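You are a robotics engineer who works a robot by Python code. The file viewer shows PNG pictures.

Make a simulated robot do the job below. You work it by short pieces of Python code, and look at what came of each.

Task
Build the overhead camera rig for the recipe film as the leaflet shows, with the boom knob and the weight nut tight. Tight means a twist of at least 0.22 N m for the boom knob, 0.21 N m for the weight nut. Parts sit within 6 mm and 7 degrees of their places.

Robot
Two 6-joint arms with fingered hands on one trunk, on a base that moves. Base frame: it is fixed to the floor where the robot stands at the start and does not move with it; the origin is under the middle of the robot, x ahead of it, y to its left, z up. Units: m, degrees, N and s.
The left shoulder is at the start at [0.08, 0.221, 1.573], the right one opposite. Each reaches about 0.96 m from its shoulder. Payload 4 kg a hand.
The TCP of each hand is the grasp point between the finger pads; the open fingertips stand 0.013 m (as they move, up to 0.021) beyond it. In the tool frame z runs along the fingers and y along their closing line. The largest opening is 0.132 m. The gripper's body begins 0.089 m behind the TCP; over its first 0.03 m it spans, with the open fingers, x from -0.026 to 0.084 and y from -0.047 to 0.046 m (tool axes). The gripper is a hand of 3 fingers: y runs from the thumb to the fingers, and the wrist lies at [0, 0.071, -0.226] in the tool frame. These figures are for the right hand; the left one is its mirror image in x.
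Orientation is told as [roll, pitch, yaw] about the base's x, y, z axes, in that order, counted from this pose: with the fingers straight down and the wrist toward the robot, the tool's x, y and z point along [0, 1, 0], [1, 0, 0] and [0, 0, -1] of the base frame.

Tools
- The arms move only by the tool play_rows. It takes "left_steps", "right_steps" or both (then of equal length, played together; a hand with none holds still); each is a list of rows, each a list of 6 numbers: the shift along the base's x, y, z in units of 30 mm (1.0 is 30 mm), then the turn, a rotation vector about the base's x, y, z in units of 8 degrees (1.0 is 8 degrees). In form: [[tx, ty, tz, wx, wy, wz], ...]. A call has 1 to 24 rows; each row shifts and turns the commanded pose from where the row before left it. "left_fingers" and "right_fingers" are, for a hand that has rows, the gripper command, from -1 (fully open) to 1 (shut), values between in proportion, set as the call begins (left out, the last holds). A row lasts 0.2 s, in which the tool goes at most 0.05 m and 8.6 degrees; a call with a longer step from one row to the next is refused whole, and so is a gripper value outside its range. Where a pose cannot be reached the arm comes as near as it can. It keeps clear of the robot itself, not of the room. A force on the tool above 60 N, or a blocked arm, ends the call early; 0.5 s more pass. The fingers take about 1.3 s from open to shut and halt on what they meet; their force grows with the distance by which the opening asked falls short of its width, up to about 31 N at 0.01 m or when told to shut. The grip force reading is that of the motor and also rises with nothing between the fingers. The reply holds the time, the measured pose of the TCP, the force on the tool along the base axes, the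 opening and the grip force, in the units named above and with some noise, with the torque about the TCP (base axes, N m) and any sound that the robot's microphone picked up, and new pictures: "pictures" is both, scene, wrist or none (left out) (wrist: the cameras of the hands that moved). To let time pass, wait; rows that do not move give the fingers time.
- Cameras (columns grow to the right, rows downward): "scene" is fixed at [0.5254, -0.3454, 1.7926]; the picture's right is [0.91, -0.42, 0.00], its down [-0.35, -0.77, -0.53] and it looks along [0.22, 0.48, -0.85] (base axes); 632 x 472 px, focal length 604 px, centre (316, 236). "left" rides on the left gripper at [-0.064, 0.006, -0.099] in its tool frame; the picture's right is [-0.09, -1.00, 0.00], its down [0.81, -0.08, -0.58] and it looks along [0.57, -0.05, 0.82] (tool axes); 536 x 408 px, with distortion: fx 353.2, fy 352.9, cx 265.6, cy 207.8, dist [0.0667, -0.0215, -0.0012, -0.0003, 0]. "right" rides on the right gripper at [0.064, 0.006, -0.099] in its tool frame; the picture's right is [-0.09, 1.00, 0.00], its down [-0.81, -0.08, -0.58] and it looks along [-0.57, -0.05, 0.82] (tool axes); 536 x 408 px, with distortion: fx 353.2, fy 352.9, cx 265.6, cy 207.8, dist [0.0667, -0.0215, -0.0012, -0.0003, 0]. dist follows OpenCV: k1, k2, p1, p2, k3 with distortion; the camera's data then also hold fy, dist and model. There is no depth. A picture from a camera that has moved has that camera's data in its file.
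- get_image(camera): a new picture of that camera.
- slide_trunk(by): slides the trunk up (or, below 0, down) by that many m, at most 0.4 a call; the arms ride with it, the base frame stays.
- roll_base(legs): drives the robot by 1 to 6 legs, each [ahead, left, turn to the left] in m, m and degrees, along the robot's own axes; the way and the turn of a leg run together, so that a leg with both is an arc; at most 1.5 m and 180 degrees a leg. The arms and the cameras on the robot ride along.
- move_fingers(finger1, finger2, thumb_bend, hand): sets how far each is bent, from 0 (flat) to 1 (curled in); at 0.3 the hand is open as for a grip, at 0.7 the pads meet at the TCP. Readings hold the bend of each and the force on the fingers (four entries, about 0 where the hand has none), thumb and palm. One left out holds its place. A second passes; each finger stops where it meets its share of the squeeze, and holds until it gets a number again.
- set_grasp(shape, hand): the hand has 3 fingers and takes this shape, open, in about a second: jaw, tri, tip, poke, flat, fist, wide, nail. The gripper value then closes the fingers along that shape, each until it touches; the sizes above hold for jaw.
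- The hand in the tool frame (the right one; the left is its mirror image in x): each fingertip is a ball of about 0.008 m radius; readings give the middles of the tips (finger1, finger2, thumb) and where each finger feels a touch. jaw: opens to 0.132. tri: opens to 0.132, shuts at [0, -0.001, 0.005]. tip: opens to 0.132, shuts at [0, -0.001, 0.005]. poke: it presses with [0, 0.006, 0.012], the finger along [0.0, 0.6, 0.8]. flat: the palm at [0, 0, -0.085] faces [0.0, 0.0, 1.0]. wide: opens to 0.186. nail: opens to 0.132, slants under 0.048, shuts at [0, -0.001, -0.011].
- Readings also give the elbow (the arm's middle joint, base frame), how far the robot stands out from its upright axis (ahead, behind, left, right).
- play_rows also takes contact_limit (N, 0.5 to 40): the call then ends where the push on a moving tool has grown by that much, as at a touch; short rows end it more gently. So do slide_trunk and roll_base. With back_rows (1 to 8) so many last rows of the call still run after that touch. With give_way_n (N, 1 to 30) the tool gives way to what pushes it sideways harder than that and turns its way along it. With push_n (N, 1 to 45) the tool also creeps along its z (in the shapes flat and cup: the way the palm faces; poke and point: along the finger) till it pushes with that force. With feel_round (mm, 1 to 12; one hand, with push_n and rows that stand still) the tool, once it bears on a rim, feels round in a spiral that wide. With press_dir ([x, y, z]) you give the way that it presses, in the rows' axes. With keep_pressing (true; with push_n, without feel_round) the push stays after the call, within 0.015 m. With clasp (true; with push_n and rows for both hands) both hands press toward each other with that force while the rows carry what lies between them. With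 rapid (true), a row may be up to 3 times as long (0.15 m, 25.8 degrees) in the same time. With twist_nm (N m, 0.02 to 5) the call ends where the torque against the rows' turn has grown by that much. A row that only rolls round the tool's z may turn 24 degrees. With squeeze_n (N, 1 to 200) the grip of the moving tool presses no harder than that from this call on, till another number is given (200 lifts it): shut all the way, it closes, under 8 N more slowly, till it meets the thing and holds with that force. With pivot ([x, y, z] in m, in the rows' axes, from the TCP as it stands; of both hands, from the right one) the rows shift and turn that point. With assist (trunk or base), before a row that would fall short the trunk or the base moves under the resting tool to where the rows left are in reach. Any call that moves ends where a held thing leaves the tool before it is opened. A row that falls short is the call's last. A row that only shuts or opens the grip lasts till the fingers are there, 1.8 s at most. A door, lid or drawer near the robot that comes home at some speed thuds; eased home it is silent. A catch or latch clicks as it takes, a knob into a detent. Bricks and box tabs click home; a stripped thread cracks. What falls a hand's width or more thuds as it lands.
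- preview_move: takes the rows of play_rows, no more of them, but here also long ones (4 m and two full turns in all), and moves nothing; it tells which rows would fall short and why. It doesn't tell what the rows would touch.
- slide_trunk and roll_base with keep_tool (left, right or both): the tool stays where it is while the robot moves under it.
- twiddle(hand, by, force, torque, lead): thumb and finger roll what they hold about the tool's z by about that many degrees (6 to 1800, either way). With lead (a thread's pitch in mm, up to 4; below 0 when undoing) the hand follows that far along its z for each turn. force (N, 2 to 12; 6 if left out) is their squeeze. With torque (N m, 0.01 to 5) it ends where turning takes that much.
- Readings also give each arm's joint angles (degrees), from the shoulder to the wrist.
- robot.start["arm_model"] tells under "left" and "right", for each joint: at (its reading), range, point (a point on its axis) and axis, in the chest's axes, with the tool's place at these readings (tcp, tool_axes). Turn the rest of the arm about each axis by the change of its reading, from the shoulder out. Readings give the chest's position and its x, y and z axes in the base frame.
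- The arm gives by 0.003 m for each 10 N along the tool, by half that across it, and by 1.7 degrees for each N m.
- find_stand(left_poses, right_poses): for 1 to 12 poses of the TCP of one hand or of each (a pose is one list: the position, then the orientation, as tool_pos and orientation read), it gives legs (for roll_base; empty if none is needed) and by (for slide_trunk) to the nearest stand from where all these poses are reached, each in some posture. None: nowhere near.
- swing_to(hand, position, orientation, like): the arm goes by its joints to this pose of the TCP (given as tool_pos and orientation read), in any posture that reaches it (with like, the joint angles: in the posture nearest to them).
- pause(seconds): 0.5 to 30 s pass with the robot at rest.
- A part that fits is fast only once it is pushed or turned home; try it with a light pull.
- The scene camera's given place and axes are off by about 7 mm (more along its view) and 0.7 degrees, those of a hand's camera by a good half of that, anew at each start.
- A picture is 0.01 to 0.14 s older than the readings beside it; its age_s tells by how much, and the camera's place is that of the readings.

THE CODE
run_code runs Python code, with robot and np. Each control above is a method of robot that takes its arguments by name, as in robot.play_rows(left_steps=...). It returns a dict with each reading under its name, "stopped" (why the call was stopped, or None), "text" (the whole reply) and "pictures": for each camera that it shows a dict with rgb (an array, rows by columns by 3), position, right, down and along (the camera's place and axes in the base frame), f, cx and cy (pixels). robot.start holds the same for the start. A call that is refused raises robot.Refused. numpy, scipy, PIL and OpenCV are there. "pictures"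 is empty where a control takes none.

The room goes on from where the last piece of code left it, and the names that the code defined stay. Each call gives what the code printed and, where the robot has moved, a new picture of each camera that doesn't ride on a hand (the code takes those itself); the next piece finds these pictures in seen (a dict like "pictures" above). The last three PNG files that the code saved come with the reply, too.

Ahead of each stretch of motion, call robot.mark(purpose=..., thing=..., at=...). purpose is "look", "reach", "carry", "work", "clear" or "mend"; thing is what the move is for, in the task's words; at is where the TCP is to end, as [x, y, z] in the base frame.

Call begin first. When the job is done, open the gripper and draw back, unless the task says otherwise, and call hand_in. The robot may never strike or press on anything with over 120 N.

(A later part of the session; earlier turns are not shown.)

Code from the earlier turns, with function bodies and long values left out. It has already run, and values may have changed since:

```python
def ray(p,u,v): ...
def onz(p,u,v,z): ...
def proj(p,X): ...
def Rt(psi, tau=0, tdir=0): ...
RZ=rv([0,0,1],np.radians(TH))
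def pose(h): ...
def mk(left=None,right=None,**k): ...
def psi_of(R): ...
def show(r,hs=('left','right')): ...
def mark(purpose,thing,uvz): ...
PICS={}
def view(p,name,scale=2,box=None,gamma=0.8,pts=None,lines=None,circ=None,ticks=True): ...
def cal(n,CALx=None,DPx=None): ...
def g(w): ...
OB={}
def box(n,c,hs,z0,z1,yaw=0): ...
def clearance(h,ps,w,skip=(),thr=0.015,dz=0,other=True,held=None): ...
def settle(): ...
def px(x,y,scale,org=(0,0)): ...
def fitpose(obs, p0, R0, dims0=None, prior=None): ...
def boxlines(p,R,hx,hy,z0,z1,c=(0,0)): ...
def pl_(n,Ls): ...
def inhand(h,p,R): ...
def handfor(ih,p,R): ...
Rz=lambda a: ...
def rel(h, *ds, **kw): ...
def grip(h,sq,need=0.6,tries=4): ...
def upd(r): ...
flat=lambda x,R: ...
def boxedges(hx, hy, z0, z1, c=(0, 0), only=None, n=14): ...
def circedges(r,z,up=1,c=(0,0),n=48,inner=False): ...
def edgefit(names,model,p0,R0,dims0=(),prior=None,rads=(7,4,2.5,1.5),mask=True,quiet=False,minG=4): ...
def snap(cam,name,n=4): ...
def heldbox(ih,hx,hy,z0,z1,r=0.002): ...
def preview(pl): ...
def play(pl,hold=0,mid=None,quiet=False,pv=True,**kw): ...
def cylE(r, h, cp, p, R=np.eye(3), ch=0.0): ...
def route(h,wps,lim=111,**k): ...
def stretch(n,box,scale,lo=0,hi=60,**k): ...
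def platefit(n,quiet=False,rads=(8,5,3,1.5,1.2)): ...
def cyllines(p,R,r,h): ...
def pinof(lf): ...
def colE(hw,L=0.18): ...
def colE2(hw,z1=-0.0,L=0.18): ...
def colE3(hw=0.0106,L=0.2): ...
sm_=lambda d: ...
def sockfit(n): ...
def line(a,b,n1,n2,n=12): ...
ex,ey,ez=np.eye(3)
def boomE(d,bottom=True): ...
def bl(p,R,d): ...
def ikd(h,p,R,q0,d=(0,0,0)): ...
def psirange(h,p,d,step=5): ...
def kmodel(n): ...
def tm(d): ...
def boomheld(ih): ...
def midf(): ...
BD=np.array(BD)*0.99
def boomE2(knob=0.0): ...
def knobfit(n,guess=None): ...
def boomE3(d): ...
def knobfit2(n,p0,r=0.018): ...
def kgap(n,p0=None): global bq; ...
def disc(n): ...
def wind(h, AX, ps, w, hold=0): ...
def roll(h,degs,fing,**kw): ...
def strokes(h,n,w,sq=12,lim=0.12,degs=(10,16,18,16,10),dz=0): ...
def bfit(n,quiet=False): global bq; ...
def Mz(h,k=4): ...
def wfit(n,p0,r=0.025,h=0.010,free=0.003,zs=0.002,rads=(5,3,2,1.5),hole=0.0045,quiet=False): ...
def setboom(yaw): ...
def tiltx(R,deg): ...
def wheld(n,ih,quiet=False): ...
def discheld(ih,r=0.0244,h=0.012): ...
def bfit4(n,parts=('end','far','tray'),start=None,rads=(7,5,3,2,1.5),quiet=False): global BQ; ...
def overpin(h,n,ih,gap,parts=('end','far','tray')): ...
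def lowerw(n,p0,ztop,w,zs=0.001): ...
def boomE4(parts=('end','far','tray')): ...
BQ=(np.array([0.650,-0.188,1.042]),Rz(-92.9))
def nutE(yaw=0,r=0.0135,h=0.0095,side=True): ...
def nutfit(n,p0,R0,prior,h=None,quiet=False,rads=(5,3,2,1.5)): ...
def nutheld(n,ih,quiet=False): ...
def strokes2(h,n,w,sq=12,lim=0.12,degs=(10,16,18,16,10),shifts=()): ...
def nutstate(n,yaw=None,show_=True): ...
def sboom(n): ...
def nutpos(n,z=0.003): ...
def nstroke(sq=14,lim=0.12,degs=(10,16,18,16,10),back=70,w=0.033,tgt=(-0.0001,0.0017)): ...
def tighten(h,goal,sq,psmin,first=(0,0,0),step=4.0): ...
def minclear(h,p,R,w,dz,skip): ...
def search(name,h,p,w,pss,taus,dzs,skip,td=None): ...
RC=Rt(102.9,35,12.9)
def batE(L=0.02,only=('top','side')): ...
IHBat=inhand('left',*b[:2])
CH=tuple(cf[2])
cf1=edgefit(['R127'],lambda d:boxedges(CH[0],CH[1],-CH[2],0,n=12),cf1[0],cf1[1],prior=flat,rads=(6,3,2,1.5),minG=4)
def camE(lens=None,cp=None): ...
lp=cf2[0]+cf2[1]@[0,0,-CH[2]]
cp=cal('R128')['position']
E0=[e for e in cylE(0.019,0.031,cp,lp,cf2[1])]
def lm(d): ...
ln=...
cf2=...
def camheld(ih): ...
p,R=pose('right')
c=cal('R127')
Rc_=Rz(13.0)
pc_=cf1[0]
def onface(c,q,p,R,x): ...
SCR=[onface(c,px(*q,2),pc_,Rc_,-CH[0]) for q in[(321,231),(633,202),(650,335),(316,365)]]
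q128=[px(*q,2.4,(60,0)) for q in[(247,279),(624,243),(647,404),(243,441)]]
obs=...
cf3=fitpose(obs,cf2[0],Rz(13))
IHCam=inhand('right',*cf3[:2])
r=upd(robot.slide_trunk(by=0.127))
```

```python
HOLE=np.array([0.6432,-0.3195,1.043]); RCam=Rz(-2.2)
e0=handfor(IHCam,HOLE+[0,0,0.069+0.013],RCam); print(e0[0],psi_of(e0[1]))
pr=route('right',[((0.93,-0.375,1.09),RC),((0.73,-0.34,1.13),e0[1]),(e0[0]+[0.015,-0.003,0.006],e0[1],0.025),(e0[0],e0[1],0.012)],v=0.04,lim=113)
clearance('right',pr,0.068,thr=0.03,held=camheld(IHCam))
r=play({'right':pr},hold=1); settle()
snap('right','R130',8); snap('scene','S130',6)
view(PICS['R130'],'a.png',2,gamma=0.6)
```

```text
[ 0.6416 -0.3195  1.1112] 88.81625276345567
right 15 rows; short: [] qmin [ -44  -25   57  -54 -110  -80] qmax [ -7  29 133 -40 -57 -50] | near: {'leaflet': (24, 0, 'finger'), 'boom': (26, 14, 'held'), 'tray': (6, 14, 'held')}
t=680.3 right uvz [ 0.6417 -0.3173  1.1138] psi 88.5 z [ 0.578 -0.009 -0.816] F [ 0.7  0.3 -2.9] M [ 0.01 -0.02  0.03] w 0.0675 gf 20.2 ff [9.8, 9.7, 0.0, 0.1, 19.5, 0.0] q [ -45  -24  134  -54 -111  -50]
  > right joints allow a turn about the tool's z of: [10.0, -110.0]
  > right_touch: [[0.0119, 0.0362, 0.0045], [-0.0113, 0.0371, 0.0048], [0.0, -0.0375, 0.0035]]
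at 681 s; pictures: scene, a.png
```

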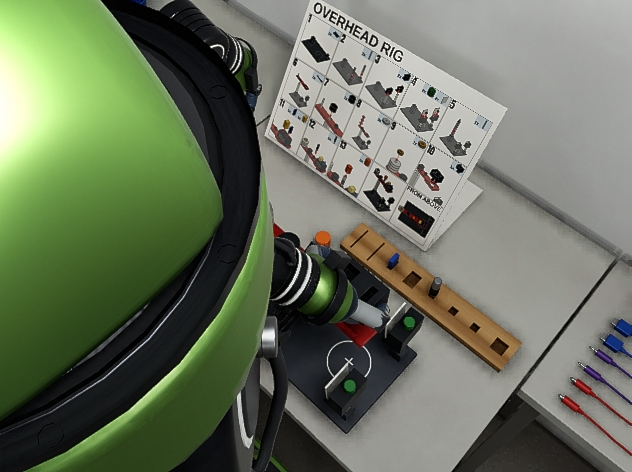

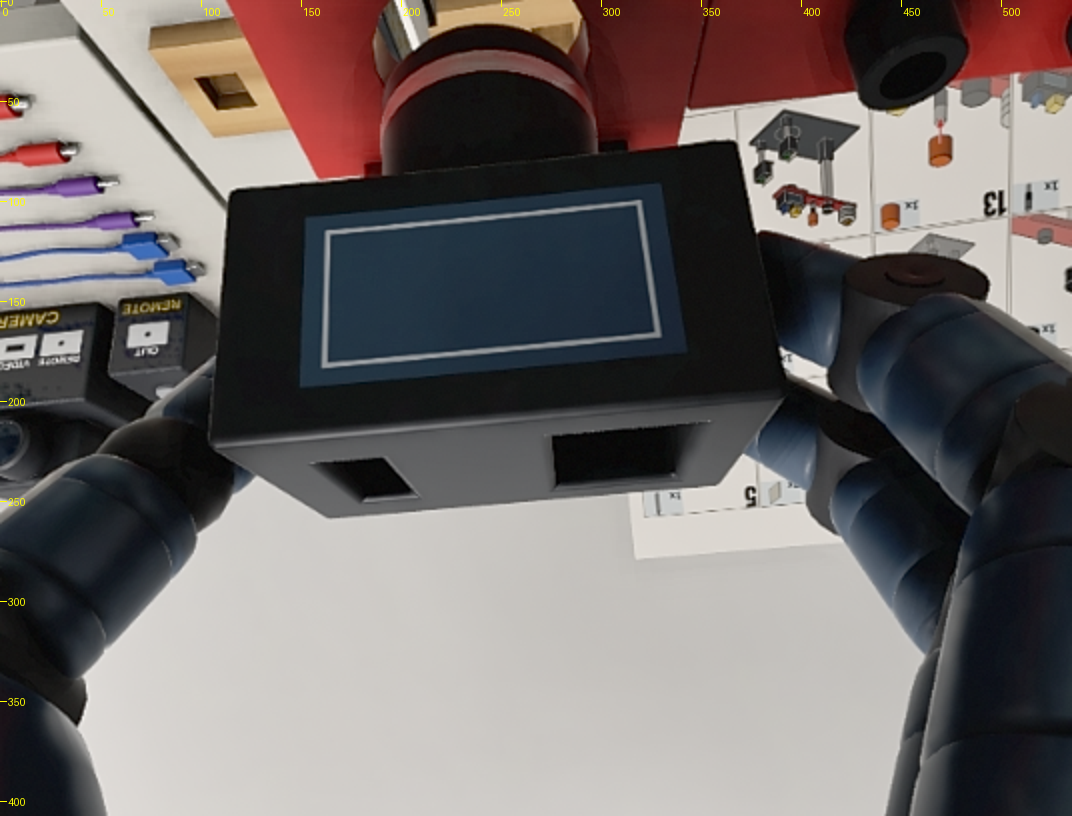

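```python
c=cal('R127')
BL=np.array([onface(c,px(*q,2),pc_,Rc_,-CH[0]) for q in[(299,216),(654,183),(677,353),(292,387)]]); print((BL*1000).round(1))
def scrE():
    E=[line(BL[i],BL[(i+1)%4],-ex,-ex,12) for i in range(4)]
    E.append(line((CH[0],-CH[1],0),(CH[0],CH[1],0),ez,ex,12)); E.append(line((-CH[0],-CH[1],-CH[2]),(-CH[0],CH[1],-CH[2]),-ez,-ex,12))
    return E
def camheldfit(n,ih):
    t,S=PICS[n]['tcp']; f=edgefit([n],lambda d:scrE(),t+S@ih[0],S@ih[1],prior=lambda x,R:[x[3]/0.05,x[4]/0.05],rads=(4,3,2,1.5),minG=4,mask=False); return f[:2]
chk=camheldfit('R127',inhand('right',*cf1[:2]) if False else (PICS['R127']['tcp'][1].T@(pc_-PICS['R127']['tcp'][0]),PICS['R127']['tcp'][1].T@Rc_))
cm=camheldfit('R130',IHCam); IHCam=inhand('right',*cm)
def trayE(n,cm):
    from scipy.spatial import Delaunay
    hw,t,x0,x1,x2,hw2,hh,xl,rl=BD; c=cal(n)
    E=[line((x2,-hw2,0),(x2,hw2,0),ez,ex,24),line((x1,hw,0),(x1,hw2,0),ez,-ex,5),line((x1,-hw,0),(x1,hw,0),ez,ez,12),line((0.065,hw,0),(x1,hw,0),ez,ey,10),line((0.018,hw,0),(0.04,hw,0),ez,ey,8)]
    E+=[(e[0],e[1],e[2],e[2]) for e in circedges(rl,0,c=(xl,0),n=72,inner=True)]+[(e[0],e[1],e[2],e[2]) for e in circedges(0.0057,0.0133,c=(0.053,0),n=16,inner=True)]
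    D1=Delaunay(np.concatenate([proj(c,L) for L in boxlines(*cm,CH[0]+0.001,CH[1]+0.001,-CH[2]-0.001,0)])); D2=Delaunay(np.concatenate([proj(c,L) for L in cyllines(cm[0]+cm[1]@[0,0,-CH[2]],cm[1],0.0197,0.031)]))
    out=[]
    for e in E:
        q=proj(c,e[0]@BQ[1].T+BQ[0]); k=(D1.find_simplex(q)<0)&(D2.find_simplex(q)<0)
        if k.any(): out.append(tuple(x[k] for x in e))
    return out
BQ=(np.array([0.6482,-0.1885,1.044]),Rz(-92.2))
def trayfit(n,cm,rads=(10,7,5,3,2,1.5)):
    global BQ
    for rr in(rads,(3,2,1.5)):
        E=trayE(n,cm); b=edgefit([n],lambda d:E,BQ[0],BQ[1],prior=lambda x,R:[R[0,2]/0.005,R[1,2]/0.005],rads=rr,minG=5,mask=False,quiet=rr is rads); BQ=b[:2]
    hole=BQ[0]+BQ[1]@[BD[7],0,0]; lb=cm[0]+cm[1]@[0,0,-0.069]; print('hole',hole,'lens - hole',((lb-hole)*1000).round(1)); return hole,lb,E
hole,lb,E=trayfit('R130',cm)
view(PICS['R130'],'a.png',2.6,(90,0,536,220),gamma=0.55,lines=pl_('R130',[e[0]@BQ[1].T+BQ[0] for e in trayE('R130',cm) if len(e[0])>1]+cyllines(cm[0]+cm[1]@[0,0,-CH[2]],cm[1],0.0187,0.03)+[e[0]@cm[1].T+cm[0] for e in scrE()]))
```

```text
[[-22.7 -25.6 -33.4]
 [-22.7  25.2 -33.4]
 [-22.7  25.1  -7.1]
 [-22.7 -25.4  -6.9]]
['R127'] pos [ 1.0685 -0.3623  0.8909] moved [-0.2 -0.   0.1] yaw 12.9 tilt [-0.  0.] dims [] n [69] rms 0.25 sd [0.1 0.1 0.1] [0.2 0.1 0.4]
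['R130'] pos [ 0.6432 -0.317   1.1274] moved [ 0.   0.3 -0.2] yaw -2.0 tilt [-0.3  0.1] dims [] n [71] rms 0.24 sd [0.1 0.1 0.1] [0.2 0.1 0.5]
['R130'] pos [ 0.6496 -0.1875  1.0449] moved [ 0. -0.  0.] yaw -92.8 tilt [0.  0.1] dims [] n [72] rms 0.23 sd [0.4 0.  0.3] [0.1 0.2 0.2]
hole [ 0.6432 -0.3175  1.0453] lens - hole [ 0.5  0.4 13.1]
at 681 s; pictures: a.png
```

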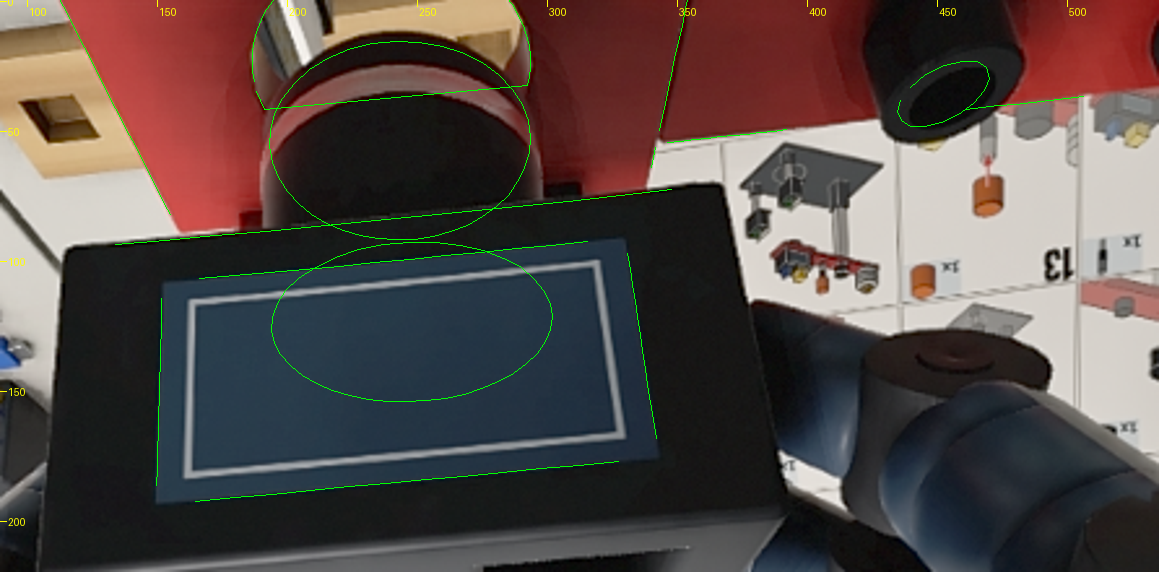

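```python
z0=pose('right')[0][2]
r=rel('right',(-0.0003,-0.0003,-0.004),(0,0,-0.004),*[(0,0,-0.002)]*4,*[(0,0,-0.005)]*4,*[(0,0,-0.002)]*3,*[(0,0,-0.0015)]*4,contact_limit=4.5)
print('down',(z0-pose('right')[0][2])*1000)
snap('right','R131',8); snap('scene','S131',6)
cm=camheldfit('R131',IHCam); IHCam=inhand('right',*cm)
view(PICS['R131'],'a.png',2,gamma=0.6,lines=pl_('R131',[e[0]@BQ[1].T+BQ[0] for e in boomE4()]))
```

```text
STOPPED: stopped in row 17 (right hand): the force on the tool changed by as much as was asked; the commanded pose now lies on the row's line, as far along as the tool got
t=684.8 right uvz [ 0.6427 -0.3187  1.0721] psi 88.5 z [ 0.575 -0.009 -0.818] F [ 0.9 -0.2 -0.5] M [0.03 0.03 0.01] w 0.0644 gf 20.2 ff [10.8, 10.2, 0.1, 0.1, 21.2, 0.0] q [ -44  -26  127  -52 -106  -44]
  > right joints allow a turn about the tool's z of: [30.0, -110.0]
  > stopped in row 17 (right hand): the force on the tool changed by as much as was asked; the commanded pose now lies on the row's line, as far along as the tool got
  > right_touch: [[0.0115, 0.0377, 0.0048], [-0.0114, 0.0369, 0.0049], [0.0006, -0.0373, 0.0025]]
down 41.73263949641903
['R131'] pos [ 0.6444 -0.3181  1.0856] moved [-0.1  0.4 -0.1] yaw -1.5 tilt [-0.  -0.1] dims [] n [66] rms 0.25 sd [0.1 0.1 0.1] [0.2 0.1 0.6]
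at 685 s; pictures: scene, a.png
```

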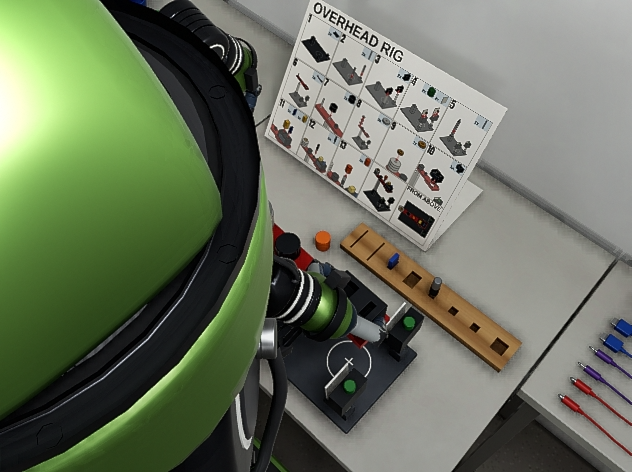

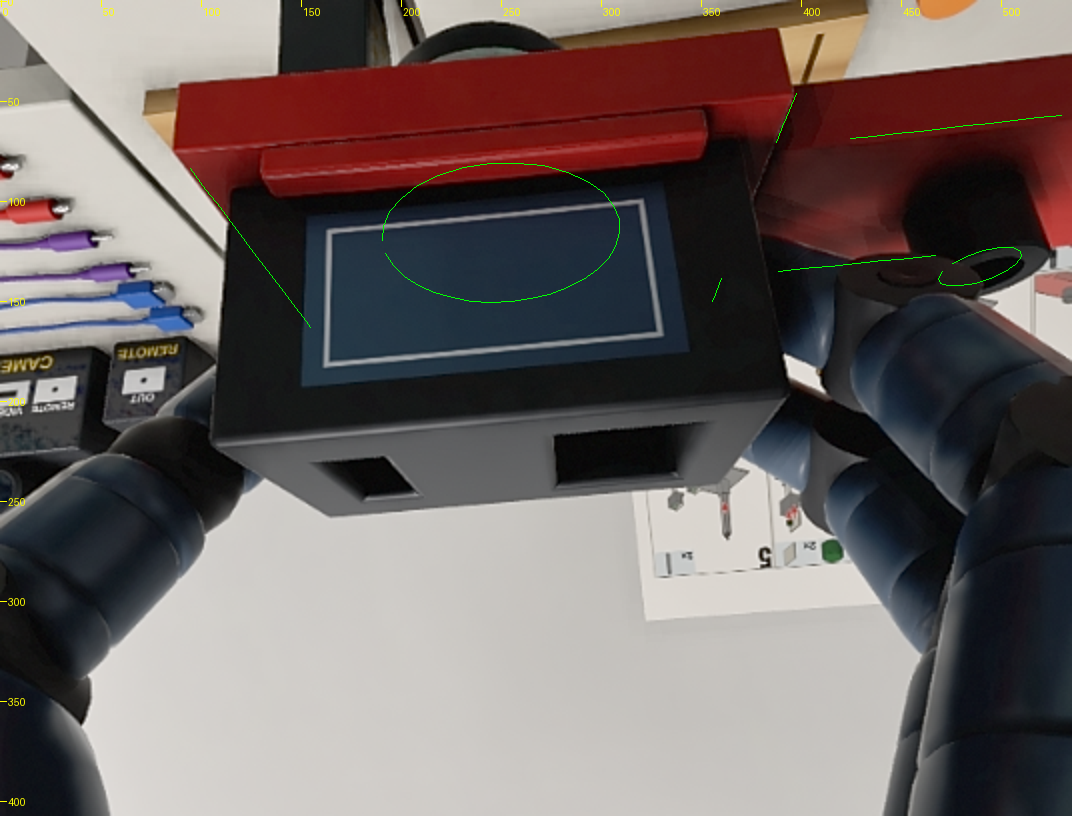

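```python
def nearE():
    hw,t,x0,x1,x2,hw2,hh,xl,rl=BD
    return [line((x1,-hw2,-t),(x2,-hw2,-t),-ez,-ey,24),line((x2,-hw2,-t),(x2,-hw2,0),ex,-ey,6),line((x1,-hw2,-t),(x1,-hw2,0),-ex,-ey,6),line((x2,-hw2,0),(x2,-0.018,0),ez,ex,6),line((0.045,-hw,-t),(x1-0.004,-hw,-t),-ez,-ey,14),line((0.045,-hw,0),(x1-0.004,-hw,0),ez,-ey,14),line((x2-0.012,-hw2,0),(x2,-hw2,0),ez,-ey,6)]
def nearfit(n,cm):
    global BQ
    b=edgefit([n],lambda d:nearE(),BQ[0],BQ[1],prior=lambda x,R:[R[0,2]/0.005,R[1,2]/0.005],rads=(8,5,3,2,1.5),minG=4,mask=False); BQ=b[:2]
    hole=BQ[0]+BQ[1]@[BD[7],0,0]; print('hole',hole,'camera bottom - hole',((cm[0]+cm[1]@[0,0,-CH[2]]-hole)*1000).round(1)); return hole
hole=nearfit('R131',cm)
mark('work','boom',(0.648,-0.319,1.071))
r=rel('right',(0.001,0,-0.0008,0,0,0.2),*[(0.001,0,0,0,0,0.3)]*5,contact_limit=3)
snap('right','R132',8); snap('scene','S132',6)
cm=camheldfit('R132',IHCam); BQ=(BQ[0],Rz(1.5)@BQ[1]); hole=nearfit('R132',cm)
view(PICS['R132'],'a.png',2.2,(50,0,536,280),gamma=0.6,lines=pl_('R132',[e[0]@BQ[1].T+BQ[0] for e in nearE()]))
```

```text
['R131'] pos [ 0.6493 -0.188   1.0452] moved [-0.2 -0.4  0.3] yaw -92.4 tilt [ 0.3 -0. ] dims [] n [75] rms 0.37 sd [0.7 0.1 0.6] [0.3 0.3 0.3]
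hole [ 0.6438 -0.318   1.0451] camera bottom - hole [ 0.6 -0.1  1.6]
t=686.4 right uvz [ 0.6475 -0.3192  1.0705] psi 90.1 z [ 0.573  0.01  -0.819] F [-1.4  0.2 -1.8] M [-0.04  0.01 -0.07] w 0.0644 gf 19.8 ff [10.7, 10.2, 0.0, 0.1, 21.4, 0.0] q [ -43  -26  127  -52 -104  -46]
  > right joints allow a turn about the tool's z of: [40.0, -100.0]
  > right_touch: [[0.0118, 0.0368, 0.0053], [-0.011, 0.0362, 0.0046], [-0.0006, -0.0371, 0.0031]]
['R132'] pos [ 0.6491 -0.3187  1.0838] moved [-0.  -0.  -0.1] yaw -0.6 tilt [0.1 0. ] dims [] n [66] rms 0.18 sd [0.1 0.1 0.1] [0.2 0.1 0.5]
['R132'] pos [ 0.6499 -0.1889  1.0436] moved [ 0.6 -0.9 -1.6] yaw -90.8 tilt [ 0.3 -0.1] dims [] n [76] rms 0.36 sd [0.7 0.1 0.6] [0.3 0.3 0.3]
hole [ 0.6481 -0.319   1.0435] camera bottom - hole [0.9 0.3 1.5]
at 686 s; pictures: scene, a.png
```

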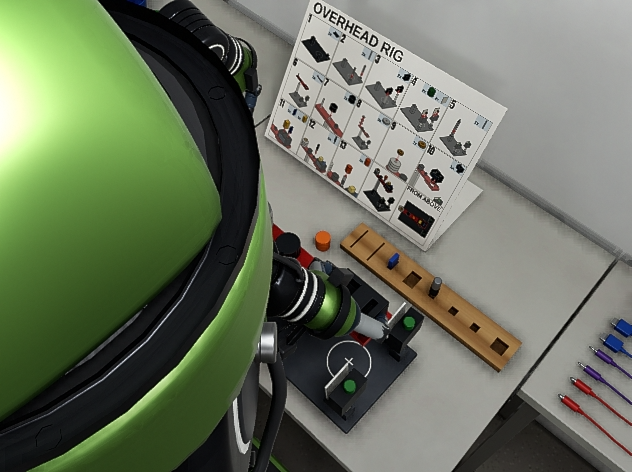

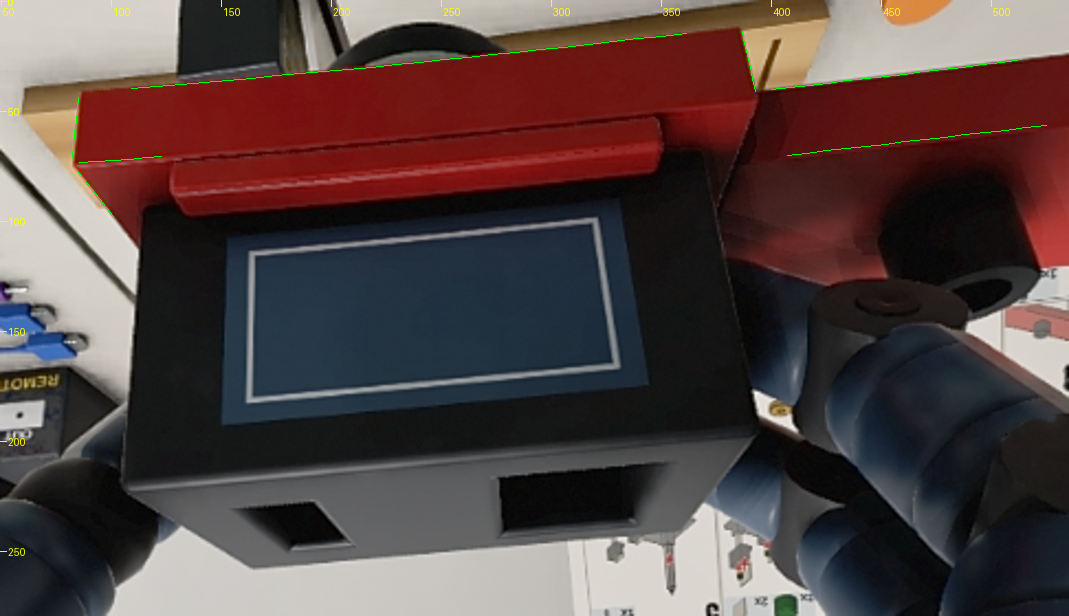

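```python
mark('carry','camera',(0.648,-0.319,1.069))
r=upd(robot.play_rows(right_steps=[[float(x) for x in RZ@np.array([-0.0005,0,0])/0.03]+[0,0,0]]+[[0]*6]*3,push_n=3,press_dir=[0,0,-1])); show(r,['right'])
snap('right','R133',8); cm=camheldfit('R133',IHCam); hole=nearfit('R133',cm)
mark('clear','camera',(0.648,-0.319,1.11))
r=upd(robot.play_rows(right_steps=[[0]*6],right_fingers=g(0.084))); show(r,['right'])
snap('right','R134',8); cm=camheldfit('R134',inhand('right',*cm)); hole=nearfit('R134',cm)
view(PICS['R134'],'a.png',2.2,(50,0,536,280),gamma=0.6,lines=pl_('R134',[e[0]@BQ[1].T+BQ[0] for e in nearE()]))
```

```text
t=687.4 right uvz [ 0.6471 -0.3194  1.0701] psi 90.1 z [ 0.575  0.01  -0.818] F [-1.1 -0.9  0.6] M [-0.06  0.04 -0.05] w 0.0644 gf 20.2 ff [10.7, 10.3, 0.0, 0.0, 21.6, 0.0] q [ -43  -26  127  -52 -104  -45]
  > right joints allow a turn about the tool's z of: [40.0, -100.0]
  > right_touch: [[0.0127, 0.0367, 0.0048], [-0.0106, 0.0376, 0.0048], [0.0001, -0.0367, 0.0029]]
['R133'] pos [ 0.6487 -0.3187  1.0837] moved [-0.   0.1  0. ] yaw -0.3 tilt [0.1 0. ] dims [] n [63] rms 0.20 sd [0.1 0.1 0.1] [0.2 0.1 0.5]
['R133'] pos [ 0.65   -0.189   1.0433] moved [ 0.1 -0.1 -0.4] yaw -90.9 tilt [ 0.2 -0. ] dims [] n [71] rms 0.31 sd [0.7 0.1 0.6] [0.3 0.3 0.3]
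hole [ 0.6479 -0.3191  1.0433] camera bottom - hole [0.7 0.4 1.5]
t=688.9 right uvz [ 0.6471 -0.3179  1.0689] psi 90.3 z [ 0.575  0.015 -0.818] F [-0.5  0.2  0.9] M [0.01 0.01 0.05] w 0.0834 gf 0.1 ff [0.0, 0.0, 0.0, 0.0, 0.0, 0.0] q [ -43  -26  127  -52 -104  -45]
  > right joints allow a turn about the tool's z of: [40.0, -100.0]
['R134'] pos [ 0.6471 -0.3182  1.0839] moved [-1.6  0.5  0.3] yaw -0.7 tilt [ 0.  -0.2] dims [] n [63] rms 0.19 sd [0.1 0.1 0.1] [0.2 0.1 0.4]
['R134'] pos [ 0.6496 -0.1884  1.0436] moved [-0.4  0.6  0.3] yaw -91.4 tilt [ 0.2 -0. ] dims [] n [73] rms 0.35 sd [0.7 0.1 0.6] [0.3 0.3 0.3]
hole [ 0.6464 -0.3185  1.0435] camera bottom - hole [0.6 0.4 1.6]
at 689 s; pictures: scene, a.png
```

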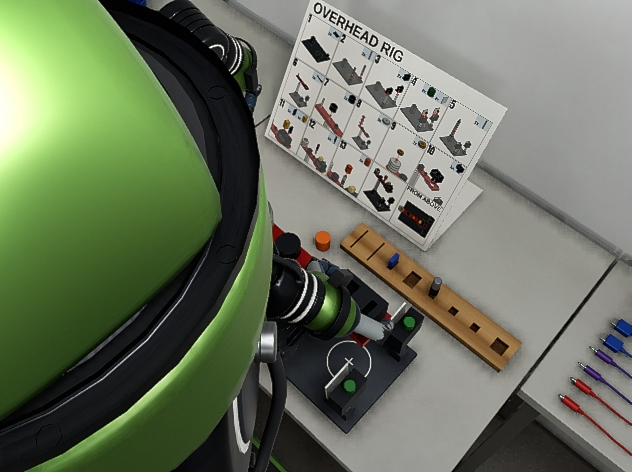

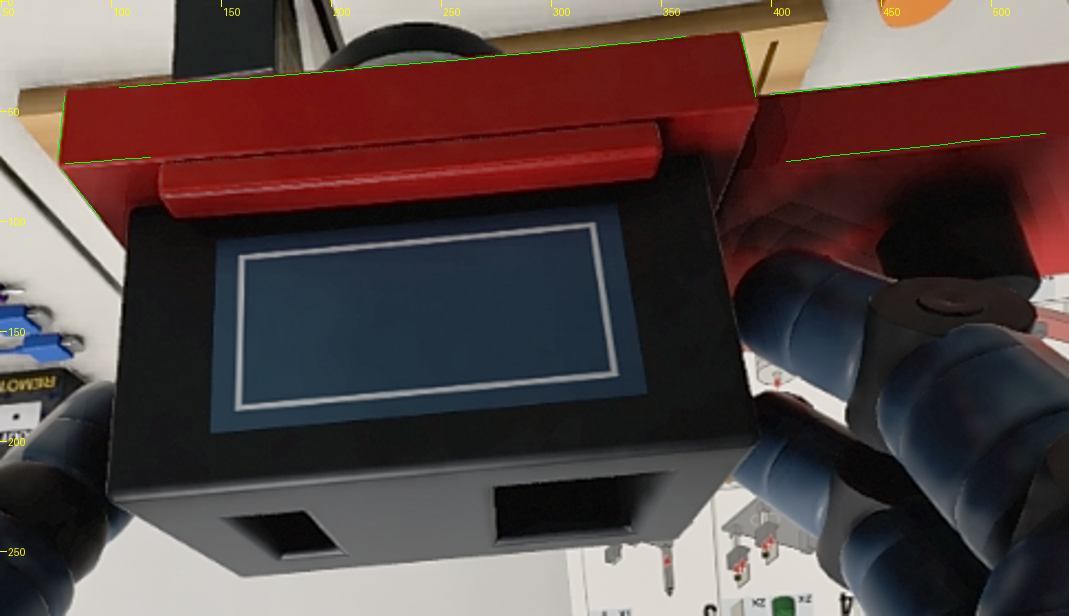

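```python
CAMP=(np.array([0.6472,-0.3185,1.0835]),Rz(-0.7)); setboom(-1.2); box('camP',CAMP[0],(0.0227,0.037),1.043,1.084,-0.7); box('wts',(0.650,-0.121),(0.022,0.022),1.043,1.081); box('bpin',(0.650,-0.121),(0.012,0.012),1.04,1.094)
cd=edgefit(['L121','L122','L124','R59'],lambda d:boxedges(d[0],d[1],-0.018,0,only=('top',),n=8),np.array([0.8395,-0.255,0.860]),np.eye(3),[0.011,0.0038],prior=flat,rads=(8,5,3,2,1.5),minG=6)
CARD=cd[0].copy()
for tau in(0,6,12):
    print(tau,'pick',minclear('right',np.r_[CARD[:2],0.859],Rt(-90,tau,0),0.018,0,('card','rack','table')),'place',[minclear('right',(0.6475,-0.341,z),Rt(-90.7,tau,0),0.018,0,('camP',)) for z in(1.10,1.135)])
```

```text
['L121', 'L122', 'L124', 'R59'] pos [ 0.8388 -0.2536  0.8606] moved [-0.7  1.4  0.6] yaw 0.3 tilt [-0. -0.] dims [0.0106 0.004 ] n [24, 32, 32, 31] rms 0.40 sd [0.  0.1 0.2] [0.1 0.1 0.4]
0 pick (24, [-8, 24, 43, 44, -67, 81], {}) place [(25, [3, -11, 128, 44, -112, 106], {}), None]
6 pick (15, [-9, 18, 51, 44, -64, 79], {}) place [(25, [4, -15, 131, 42, -107, 101], {}), (25, [4, -12, 135, 44, -112, 106], {})]
12 pick (3, [-9, 14, 57, 44, -61, 76], {'camP': (3, 'forearm')}) place [(25, [4, -19, 133, 42, -101, 96], {}), (25, [4, -17, 138, 43, -106, 101], {})]
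at 689 s; pictures: none, as the robot has not moved
```

```python
RD=Rt(-89.7,5,0)
p,R=pose('right')
wps=[(p+[-0.004,0,0.045],R,0.025),((0.72,-0.325,1.125),Rt(65,35,0)),((0.80,-0.31,1.07),Rt(0,28,0)),((0.83,-0.275,0.99),Rt(-60,12,0)),(np.r_[CARD[:2],0.92],RD),(np.r_[CARD[:2],0.892],RD,0.02)]
pr=route('right',wps,v=0.04,lim=112)
clearance('right',pr[:4],0.084,thr=0.03); clearance('right',pr[3:],0.05,thr=0.035)
print(np.array([x[0] for x in pr[::2]]).round(3)); assert preview({'right':pr})
mark('reach','card',np.r_[CARD[:2],0.859])
n1=6
play({'right':pr[:n1]},quiet=True,pv=False)
r=play({'right':pr[n1:]},hold=1,right_fingers=g(0.020),pv=False); settle()
snap('right','R135',8); snap('scene','S135',6)
view(PICS['R135'],'a.png',2,gamma=0.7)
```

```text
right 4 rows; short: [] qmin [ -42  -25  128  -52 -111  -51] qmax [ -34  -18  133  -48 -104  -47] | near: {'boom': (16, 0, 'finger'), 'tray': (13, 0, 'finger'), 'bhold': (12, 0, 'finger'), 'camP': (4, 0, 'finger')}
right 25 rows; short: [] qmin [ -34  -18   60  -48 -112  -50] qmax [ -7  16 131  41 -71  87] | near: {'mic': (30, 24, 'finger'), 'card': (29, 24, 'finger'), 'camP': (19, 6, 'finger')}
[[ 0.646 -0.318  1.079]
 [ 0.658 -0.319  1.114]
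 [ 0.705 -0.323  1.122]
 [ 0.734 -0.322  1.115]
 [ 0.754 -0.319  1.102]
 [ 0.772 -0.315  1.089]
 [ 0.79  -0.312  1.077]
 [ 0.803 -0.307  1.062]
 [ 0.81  -0.298  1.043]
 [ 0.818 -0.289  1.023]
 [ 0.826 -0.28   1.002]
 [ 0.832 -0.27   0.974]
 [ 0.837 -0.259  0.937]
 [ 0.839 -0.254  0.9  ]]
t=695.6 right uvz [ 0.8396 -0.2534  0.893 ] psi -89.7 z [ 0.082 -0.002 -0.997] F [-0.2 -0.8  0.2] M [-0.01 -0.03 -0.02] w 0.0196 gf 0.1 ff [0.1, 0.1, 0.0, 0.0, 0.0, 0.1] q [ -9  15  62  41 -72  85]
  > right joints allow a turn about the tool's z of: [60.0, -280.0]
at 696 s; pictures: scene, a.png
```

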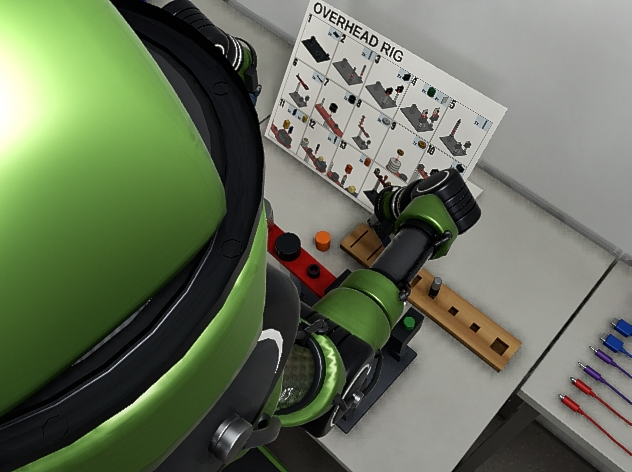

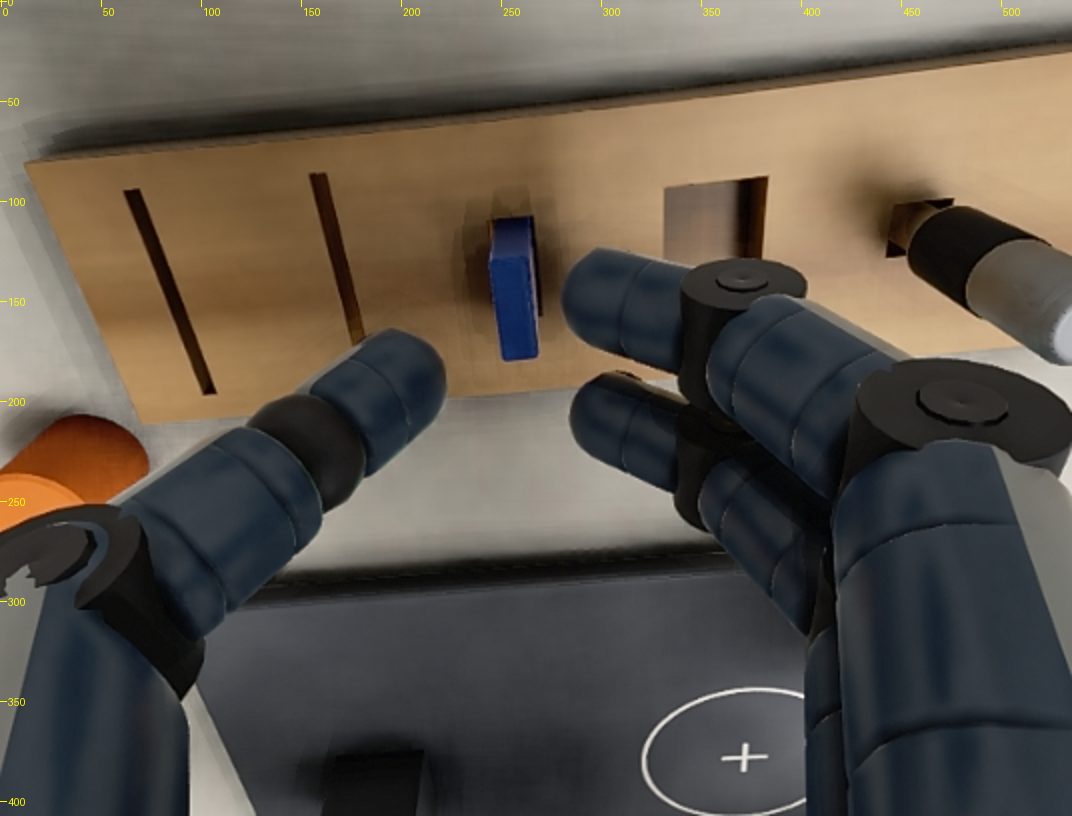

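```python
KH=(0.0106,0.0039)
def cardE(L=0.02,only=('top','side')): return boxedges(*KH,-L,0,only=only,n=8)
k=edgefit(['R135'],lambda d:cardE(),CARD,np.eye(3),prior=lambda x,R:[x[3]/0.03,x[4]/0.03,(x[2]-0.861)/0.001],rads=(6,3,2,1.5),minG=6)
gk=k[0]+[0,0,-0.0055]-0.0045*RD[:,2]-0.0003*RD[:,1]
pl=mk(right=[(gk+[0,0,0.015],RD),(gk,RD)],v=0.010,sm=0.5); clearance('right',pl['right'],0.02,thr=0.03)
r=play(pl,hold=1,contact_limit=3)
snap('right','R136',6)
k=edgefit(['R136'],lambda d:cardE(),k[0],k[1],prior=lambda x,R:[x[3]/0.03,x[4]/0.03,(x[2]-k[0][2])/0.0015],rads=(6,3,2,1.5),minG=6)
t,S=pose('right'); print('card top - tip middle',((k[0]-(t+0.0045*S[:,2]))*1000).round(1))
view(PICS['R136'],'a.png',5,(170,90,340,260),lines=pl_('R136',boxlines(k[0],k[1],*KH,-0.024,0)))
```

```text
['R135'] pos [ 0.8399 -0.255   0.8622] moved [ 1.1 -1.4  1.6] yaw -1.4 tilt [ 0.9 -0.7] dims [] n [48] rms 0.37 sd [0.3 0.1 0.8] [0.7 1.1 0.7]
right 5 rows; short: [] qmin [ -9  16  52  41 -70  80] qmax [ -9  19  60  43 -66  85] | near: {'table': (24, 4, 'finger'), 'rack': (11, 4, 'finger'), 'mic': (23, 4, 'finger'), 'card': (4, 4, 'finger'), 'camP': (19, 4, 'forearm')}
t=697.9 right uvz [ 0.839  -0.2525  0.8623] psi -89.7 z [ 0.091 -0.002 -0.996] F [-0.1 -0.7  0.1] M [-0.   -0.01 -0.03] w 0.0196 gf 0.1 ff [0.1, 0.1, 0.1, 0.1, 0.0, 0.0] q [ -9  18  54  43 -66  80]
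  > right joints allow a turn about the tool's z of: [60.0, -60.0]
['R136'] pos [ 0.8402 -0.2547  0.8638] moved [0.3 0.3 1.6] yaw -1.0 tilt [-0.  -0.3] dims [] n [48] rms 0.36 sd [0.4 0.1 0.7] [0.6 0.9 0.6]
card top - tip middle [ 0.8 -2.2  6.1]
at 698 s; pictures: scene, a.png
```

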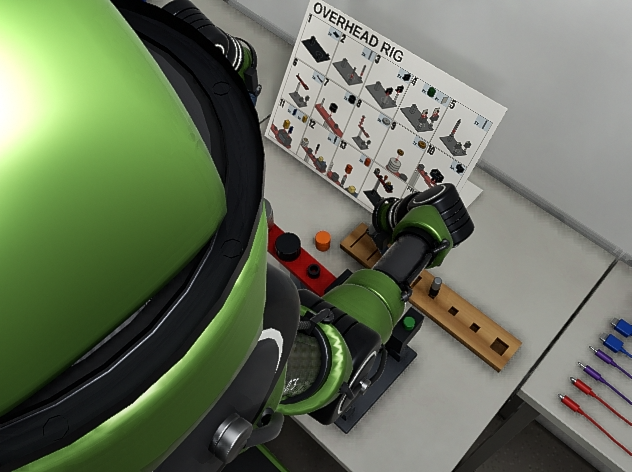

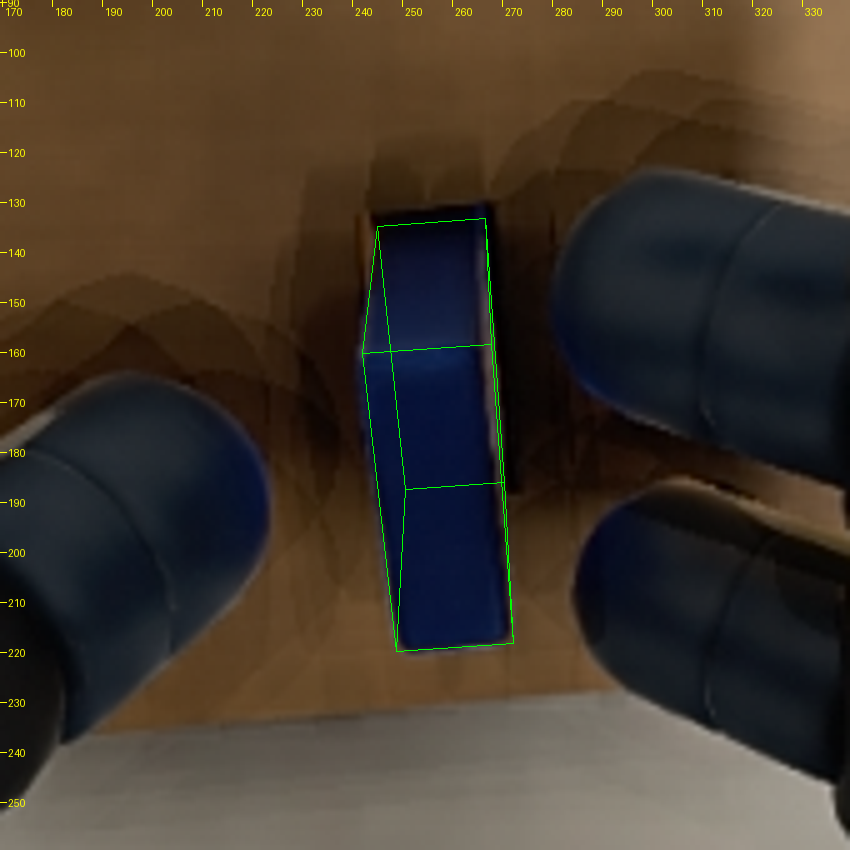

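```python
c=cal('R136'); o=(170,90); t,S=pose('right'); tm_=t+0.0045*S[:,2]
d135=platefit('R135')
for z in(0.8355,0.8375): 
    a=onz(c,*px(495,202,5,o),z); b=onz(c,*px(524,490,5,o),z); print(z,'slot mid - tip middle',(((a+b)/2-tm_)*1000).round(1),'len',np.linalg.norm(a-b))
for z in(0.860,0.862,0.864):
    a=onz(c,*px(428,350,5,o),z); b=onz(c,*px(455,650,5,o),z); print(z,'card mid',(((a+b)/2-tm_)*1000).round(1),'len',np.linalg.norm(a-b))
```

```text
['R135'] pos [ 0.6551 -0.2655  0.834 ] moved [ 6.4 -1.   2. ] yaw 0.1 tilt [0. 0.] dims [] n [103] rms 0.34 sd [0.2 0.2 0.2] [0.  0.  0.1]
0.8355 slot mid - tip middle [ -0.8  -7.  -22.3] len 0.023923397585624978
0.8375 slot mid - tip middle [ -0.   -7.  -20.3] len 0.02355055971611095
0.86 card mid [-1.3 -2.   2.2] len 0.02217970951659879
0.862 card mid [-0.3 -2.1  4.2] len 0.021752483926117745
0.864 card mid [ 0.7 -2.2  6.2] len 0.0213252583356367
at 698 s; pictures: none, as the robot has not moved
```

```python
KH=(0.011,0.004)
r=rel('right',(-0.0006,-0.0017,-0.0022),(0,0,0),quiet=True) if False else rel('right',(-0.0006,-0.0017,-0.0022),(0,0,0))
grip('right',8)
snap('right','R137',6)
k=edgefit(['R137'],lambda d:cardE(),np.array([0.8388,-0.2547,0.861]),k[1],prior=lambda x,R:[x[3]/0.05,x[4]/0.05,(x[2]-0.861)/0.002],rads=(6,3,2,1.5),minG=5,mask=False)
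IHK2=inhand('right',*k[:2]); print(IHK2[0]*1000)
view(PICS['R137'],'a.png',5,(170,90,340,260),lines=pl_('R137',boxlines(k[0],k[1],*KH,-0.024,0)),gamma=0.6)
```

```text
t=698.5 right uvz [ 0.839  -0.2548  0.8595] psi -89.6 z [ 0.093 -0.002 -0.996] F [-0.6  0.4  1.2] M [ 0.   -0.02 -0.01] w 0.0196 gf 0.1 ff [0.1, 0.0, 0.1, 0.0, 0.0, 0.1] q [ -8  18  53  43 -66  80]
  > right joints allow a turn about the tool's z of: [70.0, -60.0]
t=699.6 right uvz [ 0.8389 -0.2549  0.8593] psi -89.6 z [ 0.093 -0.002 -0.996] F [-0.2  0.1 -0.3] M [-0.01  0.02  0.01] w 0.0054 gf 7.8 ff [3.3, 3.3, 0.0, 0.0, 6.4, 0.1] q [ -8  18  53  43 -66  80]
  > right joints allow a turn about the tool's z of: [70.0, -60.0]
  > right_touch: [[0.0108, 0.0048, 0.0045], [-0.0112, 0.0051, 0.0042], [0.0003, -0.0042, 0.0042]]
[[0.0121, 0.0102, 0.0043], [-0.0122, 0.0099, 0.0058], [0.0001, -0.0106, 0.0034]]
['R137'] pos [ 0.8383 -0.2557  0.8601] moved [-0.5 -1.  -0.9] yaw 1.4 tilt [ 0.5 -2.1] dims [] n [47] rms 0.30 sd [0.5 0.1 0.9] [0.7 1.2 0.5]
[-0.4844  0.7935 -0.8237]
at 700 s; pictures: scene, a.png
```

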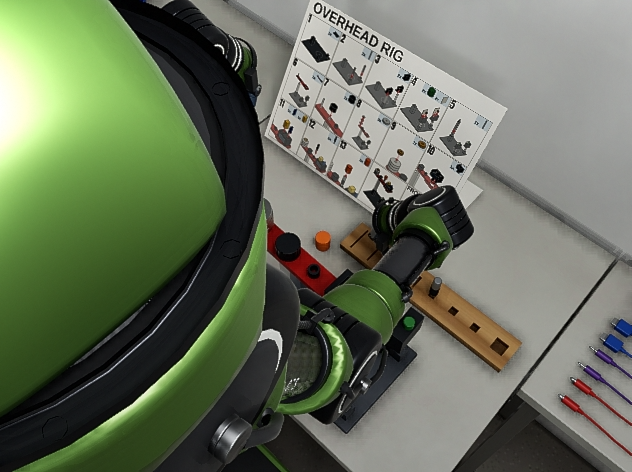

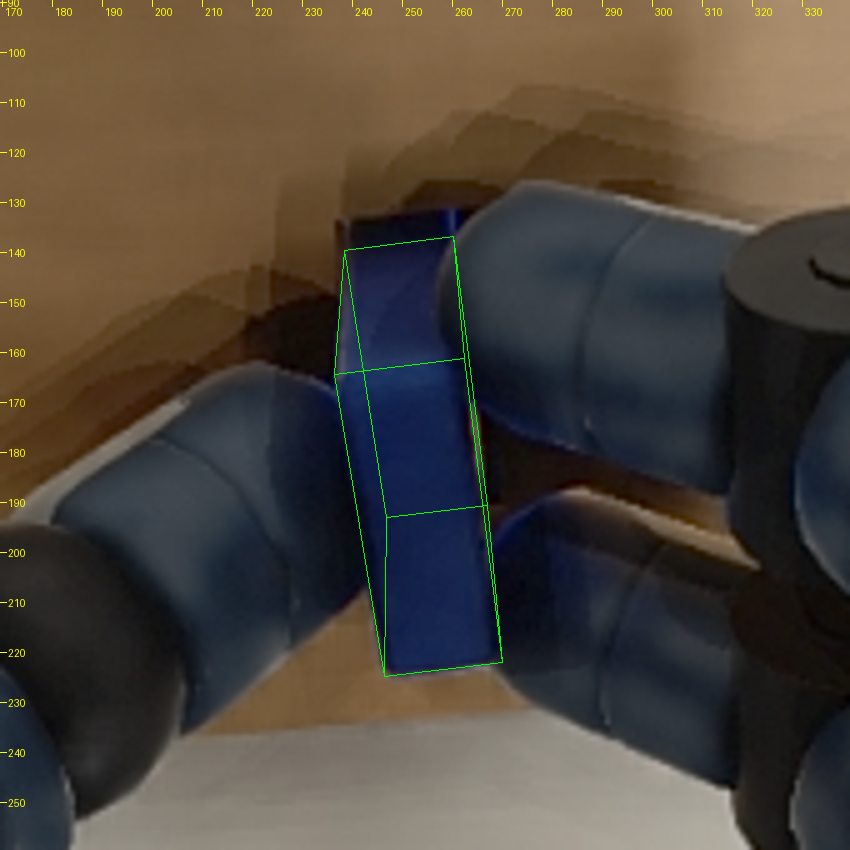

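```python
mark('carry','card',(0.6475,-0.341,1.10))
r=rel('right',(0,0,0.004),(0,0,0.006),(0,0,0.008),(0,0,0.014),contact_limit=5)
assert not r.get('stopped')
OB.pop('card')
snap('right','R138',8)
def cardheld(n,ih,L=None,quiet=False):
    t,S=PICS[n]['tcp']
    if L is None: f=edgefit([n],lambda d:boxedges(*KH,-d[0],0,n=10),t+S@ih[0],S@ih[1],[0.039],prior=lambda x,R:[x[3]/0.1,x[4]/0.1,(x[6]-0.039)/0.003,(x[2]-(t+S@ih[0])[2])/0.001],rads=(6,4,3,2,1.5),minG=5,mask=False,quiet=quiet)
    else: f=edgefit([n],lambda d:boxedges(*KH,-L,0,n=10),t+S@ih[0],S@ih[1],prior=lambda x,R:[x[3]/0.1,x[4]/0.1,(x[2]-(t+S@ih[0])[2])/0.0007],rads=(6,4,3,2,1.5),minG=5,mask=False,quiet=quiet)
    return f
k=cardheld('R138',IHK2); IHK2=inhand('right',*k[:2]); print(IHK2[0]*1000)
view(PICS['R138'],'a.png',5,(170,90,340,260),lines=pl_('R138',boxlines(k[0],k[1],*KH,-k[2][0],0)),gamma=0.6)
```

```text
t=701.5 right uvz [ 0.8412 -0.257   0.8919] psi -89.6 z [ 0.093 -0.001 -0.996] F [ 0.4  0.7 -0.1] M [ 0.03 -0.01 -0.02] w 0.0054 gf 8.3 ff [3.5, 3.6, 0.0, 0.0, 6.9, 0.0] q [ -8  15  62  41 -71  85]
  > right joints allow a turn about the tool's z of: [70.0, -280.0]
  > right_touch: [[0.0106, 0.0038, 0.0047], [-0.0114, 0.0036, 0.0051], [0.0008, -0.0045, 0.0037]]
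['R138'] pos [ 0.8407 -0.2577  0.8929] moved [0.  0.  0.2] yaw 1.5 tilt [ 0.5 -2.4] dims [0.0382] n [70] rms 0.23 sd [0.2 0.1 0.5] [0.3 0.6 0.5]
[-0.4269  0.7774 -1.0102]
at 702 s; pictures: scene, a.png
```

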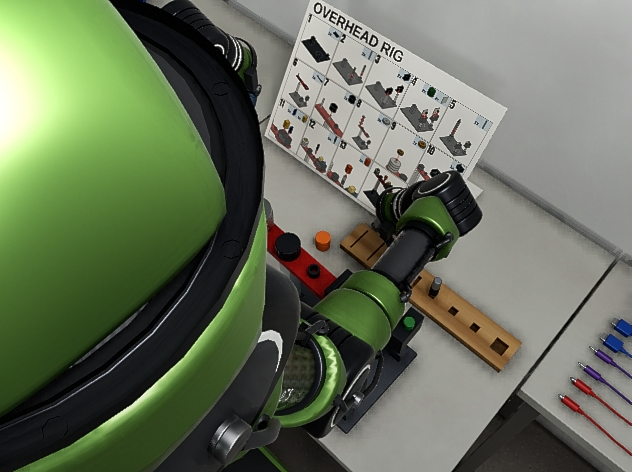

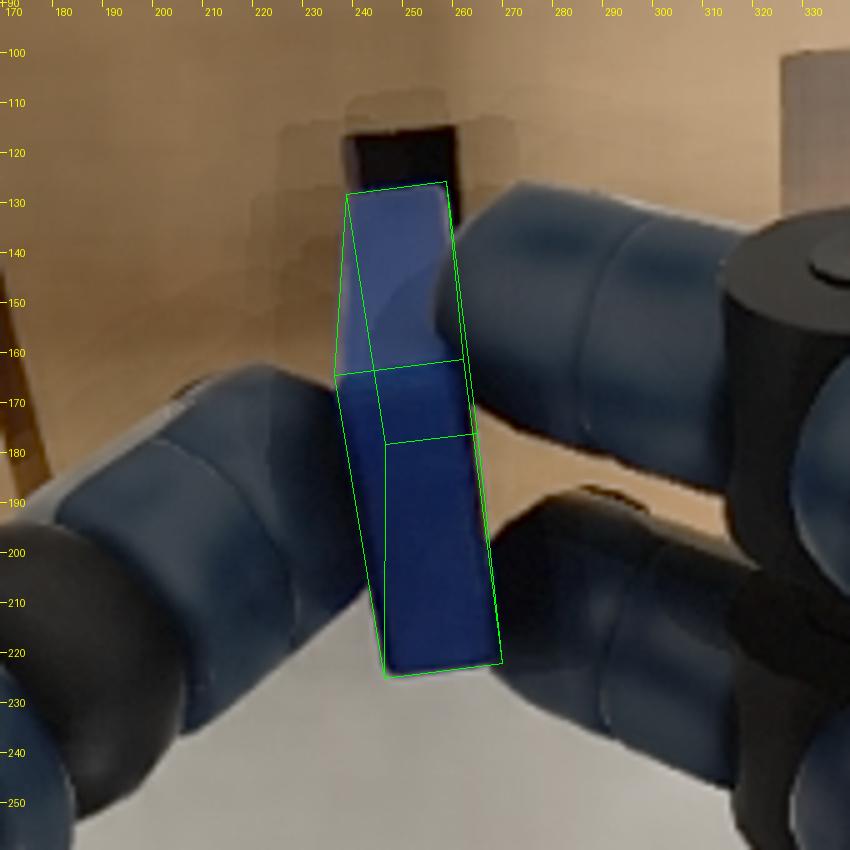

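```python
import inspect
snap('scene','S136'); snap('right','R139'); snap('left','L126')
view(PICS['S136'],'a.png',2); view(PICS['R139'],'b.png',2); view(PICS['L126'],'c.png',2)
for h in ('left','right'): print(h,pose(h)[0],psi_of(pose(h)[1]))
print(CAMP, IHK2, IHBat)
```

```text
left [0.7512 0.022  1.0617] -165.28104360831276
right [ 0.8412 -0.257   0.8919] -89.59176564594344
(array([ 0.6472, -0.3185,  1.0835]), array([[ 0.9999,  0.0122,  0.    ],
       [-0.0122,  0.9999,  0.    ],
       [ 0.    ,  0.    ,  1.    ]])) (array([-0.0004,  0.0008, -0.001 ]), array([[ 0.9948, -0.0153,  0.1007],
       [-0.0197, -0.9989,  0.043 ],
       [ 0.0999, -0.0448, -0.994 ]])) (array([-0.    ,  0.0005, -0.0023]), array([[ 0.0309, -0.9995, -0.0028],
       [-0.9995, -0.0309,  0.0036],
       [-0.0036,  0.0027, -1.    ]]))
at 702 s; pictures: a.png, b.png, c.png
```

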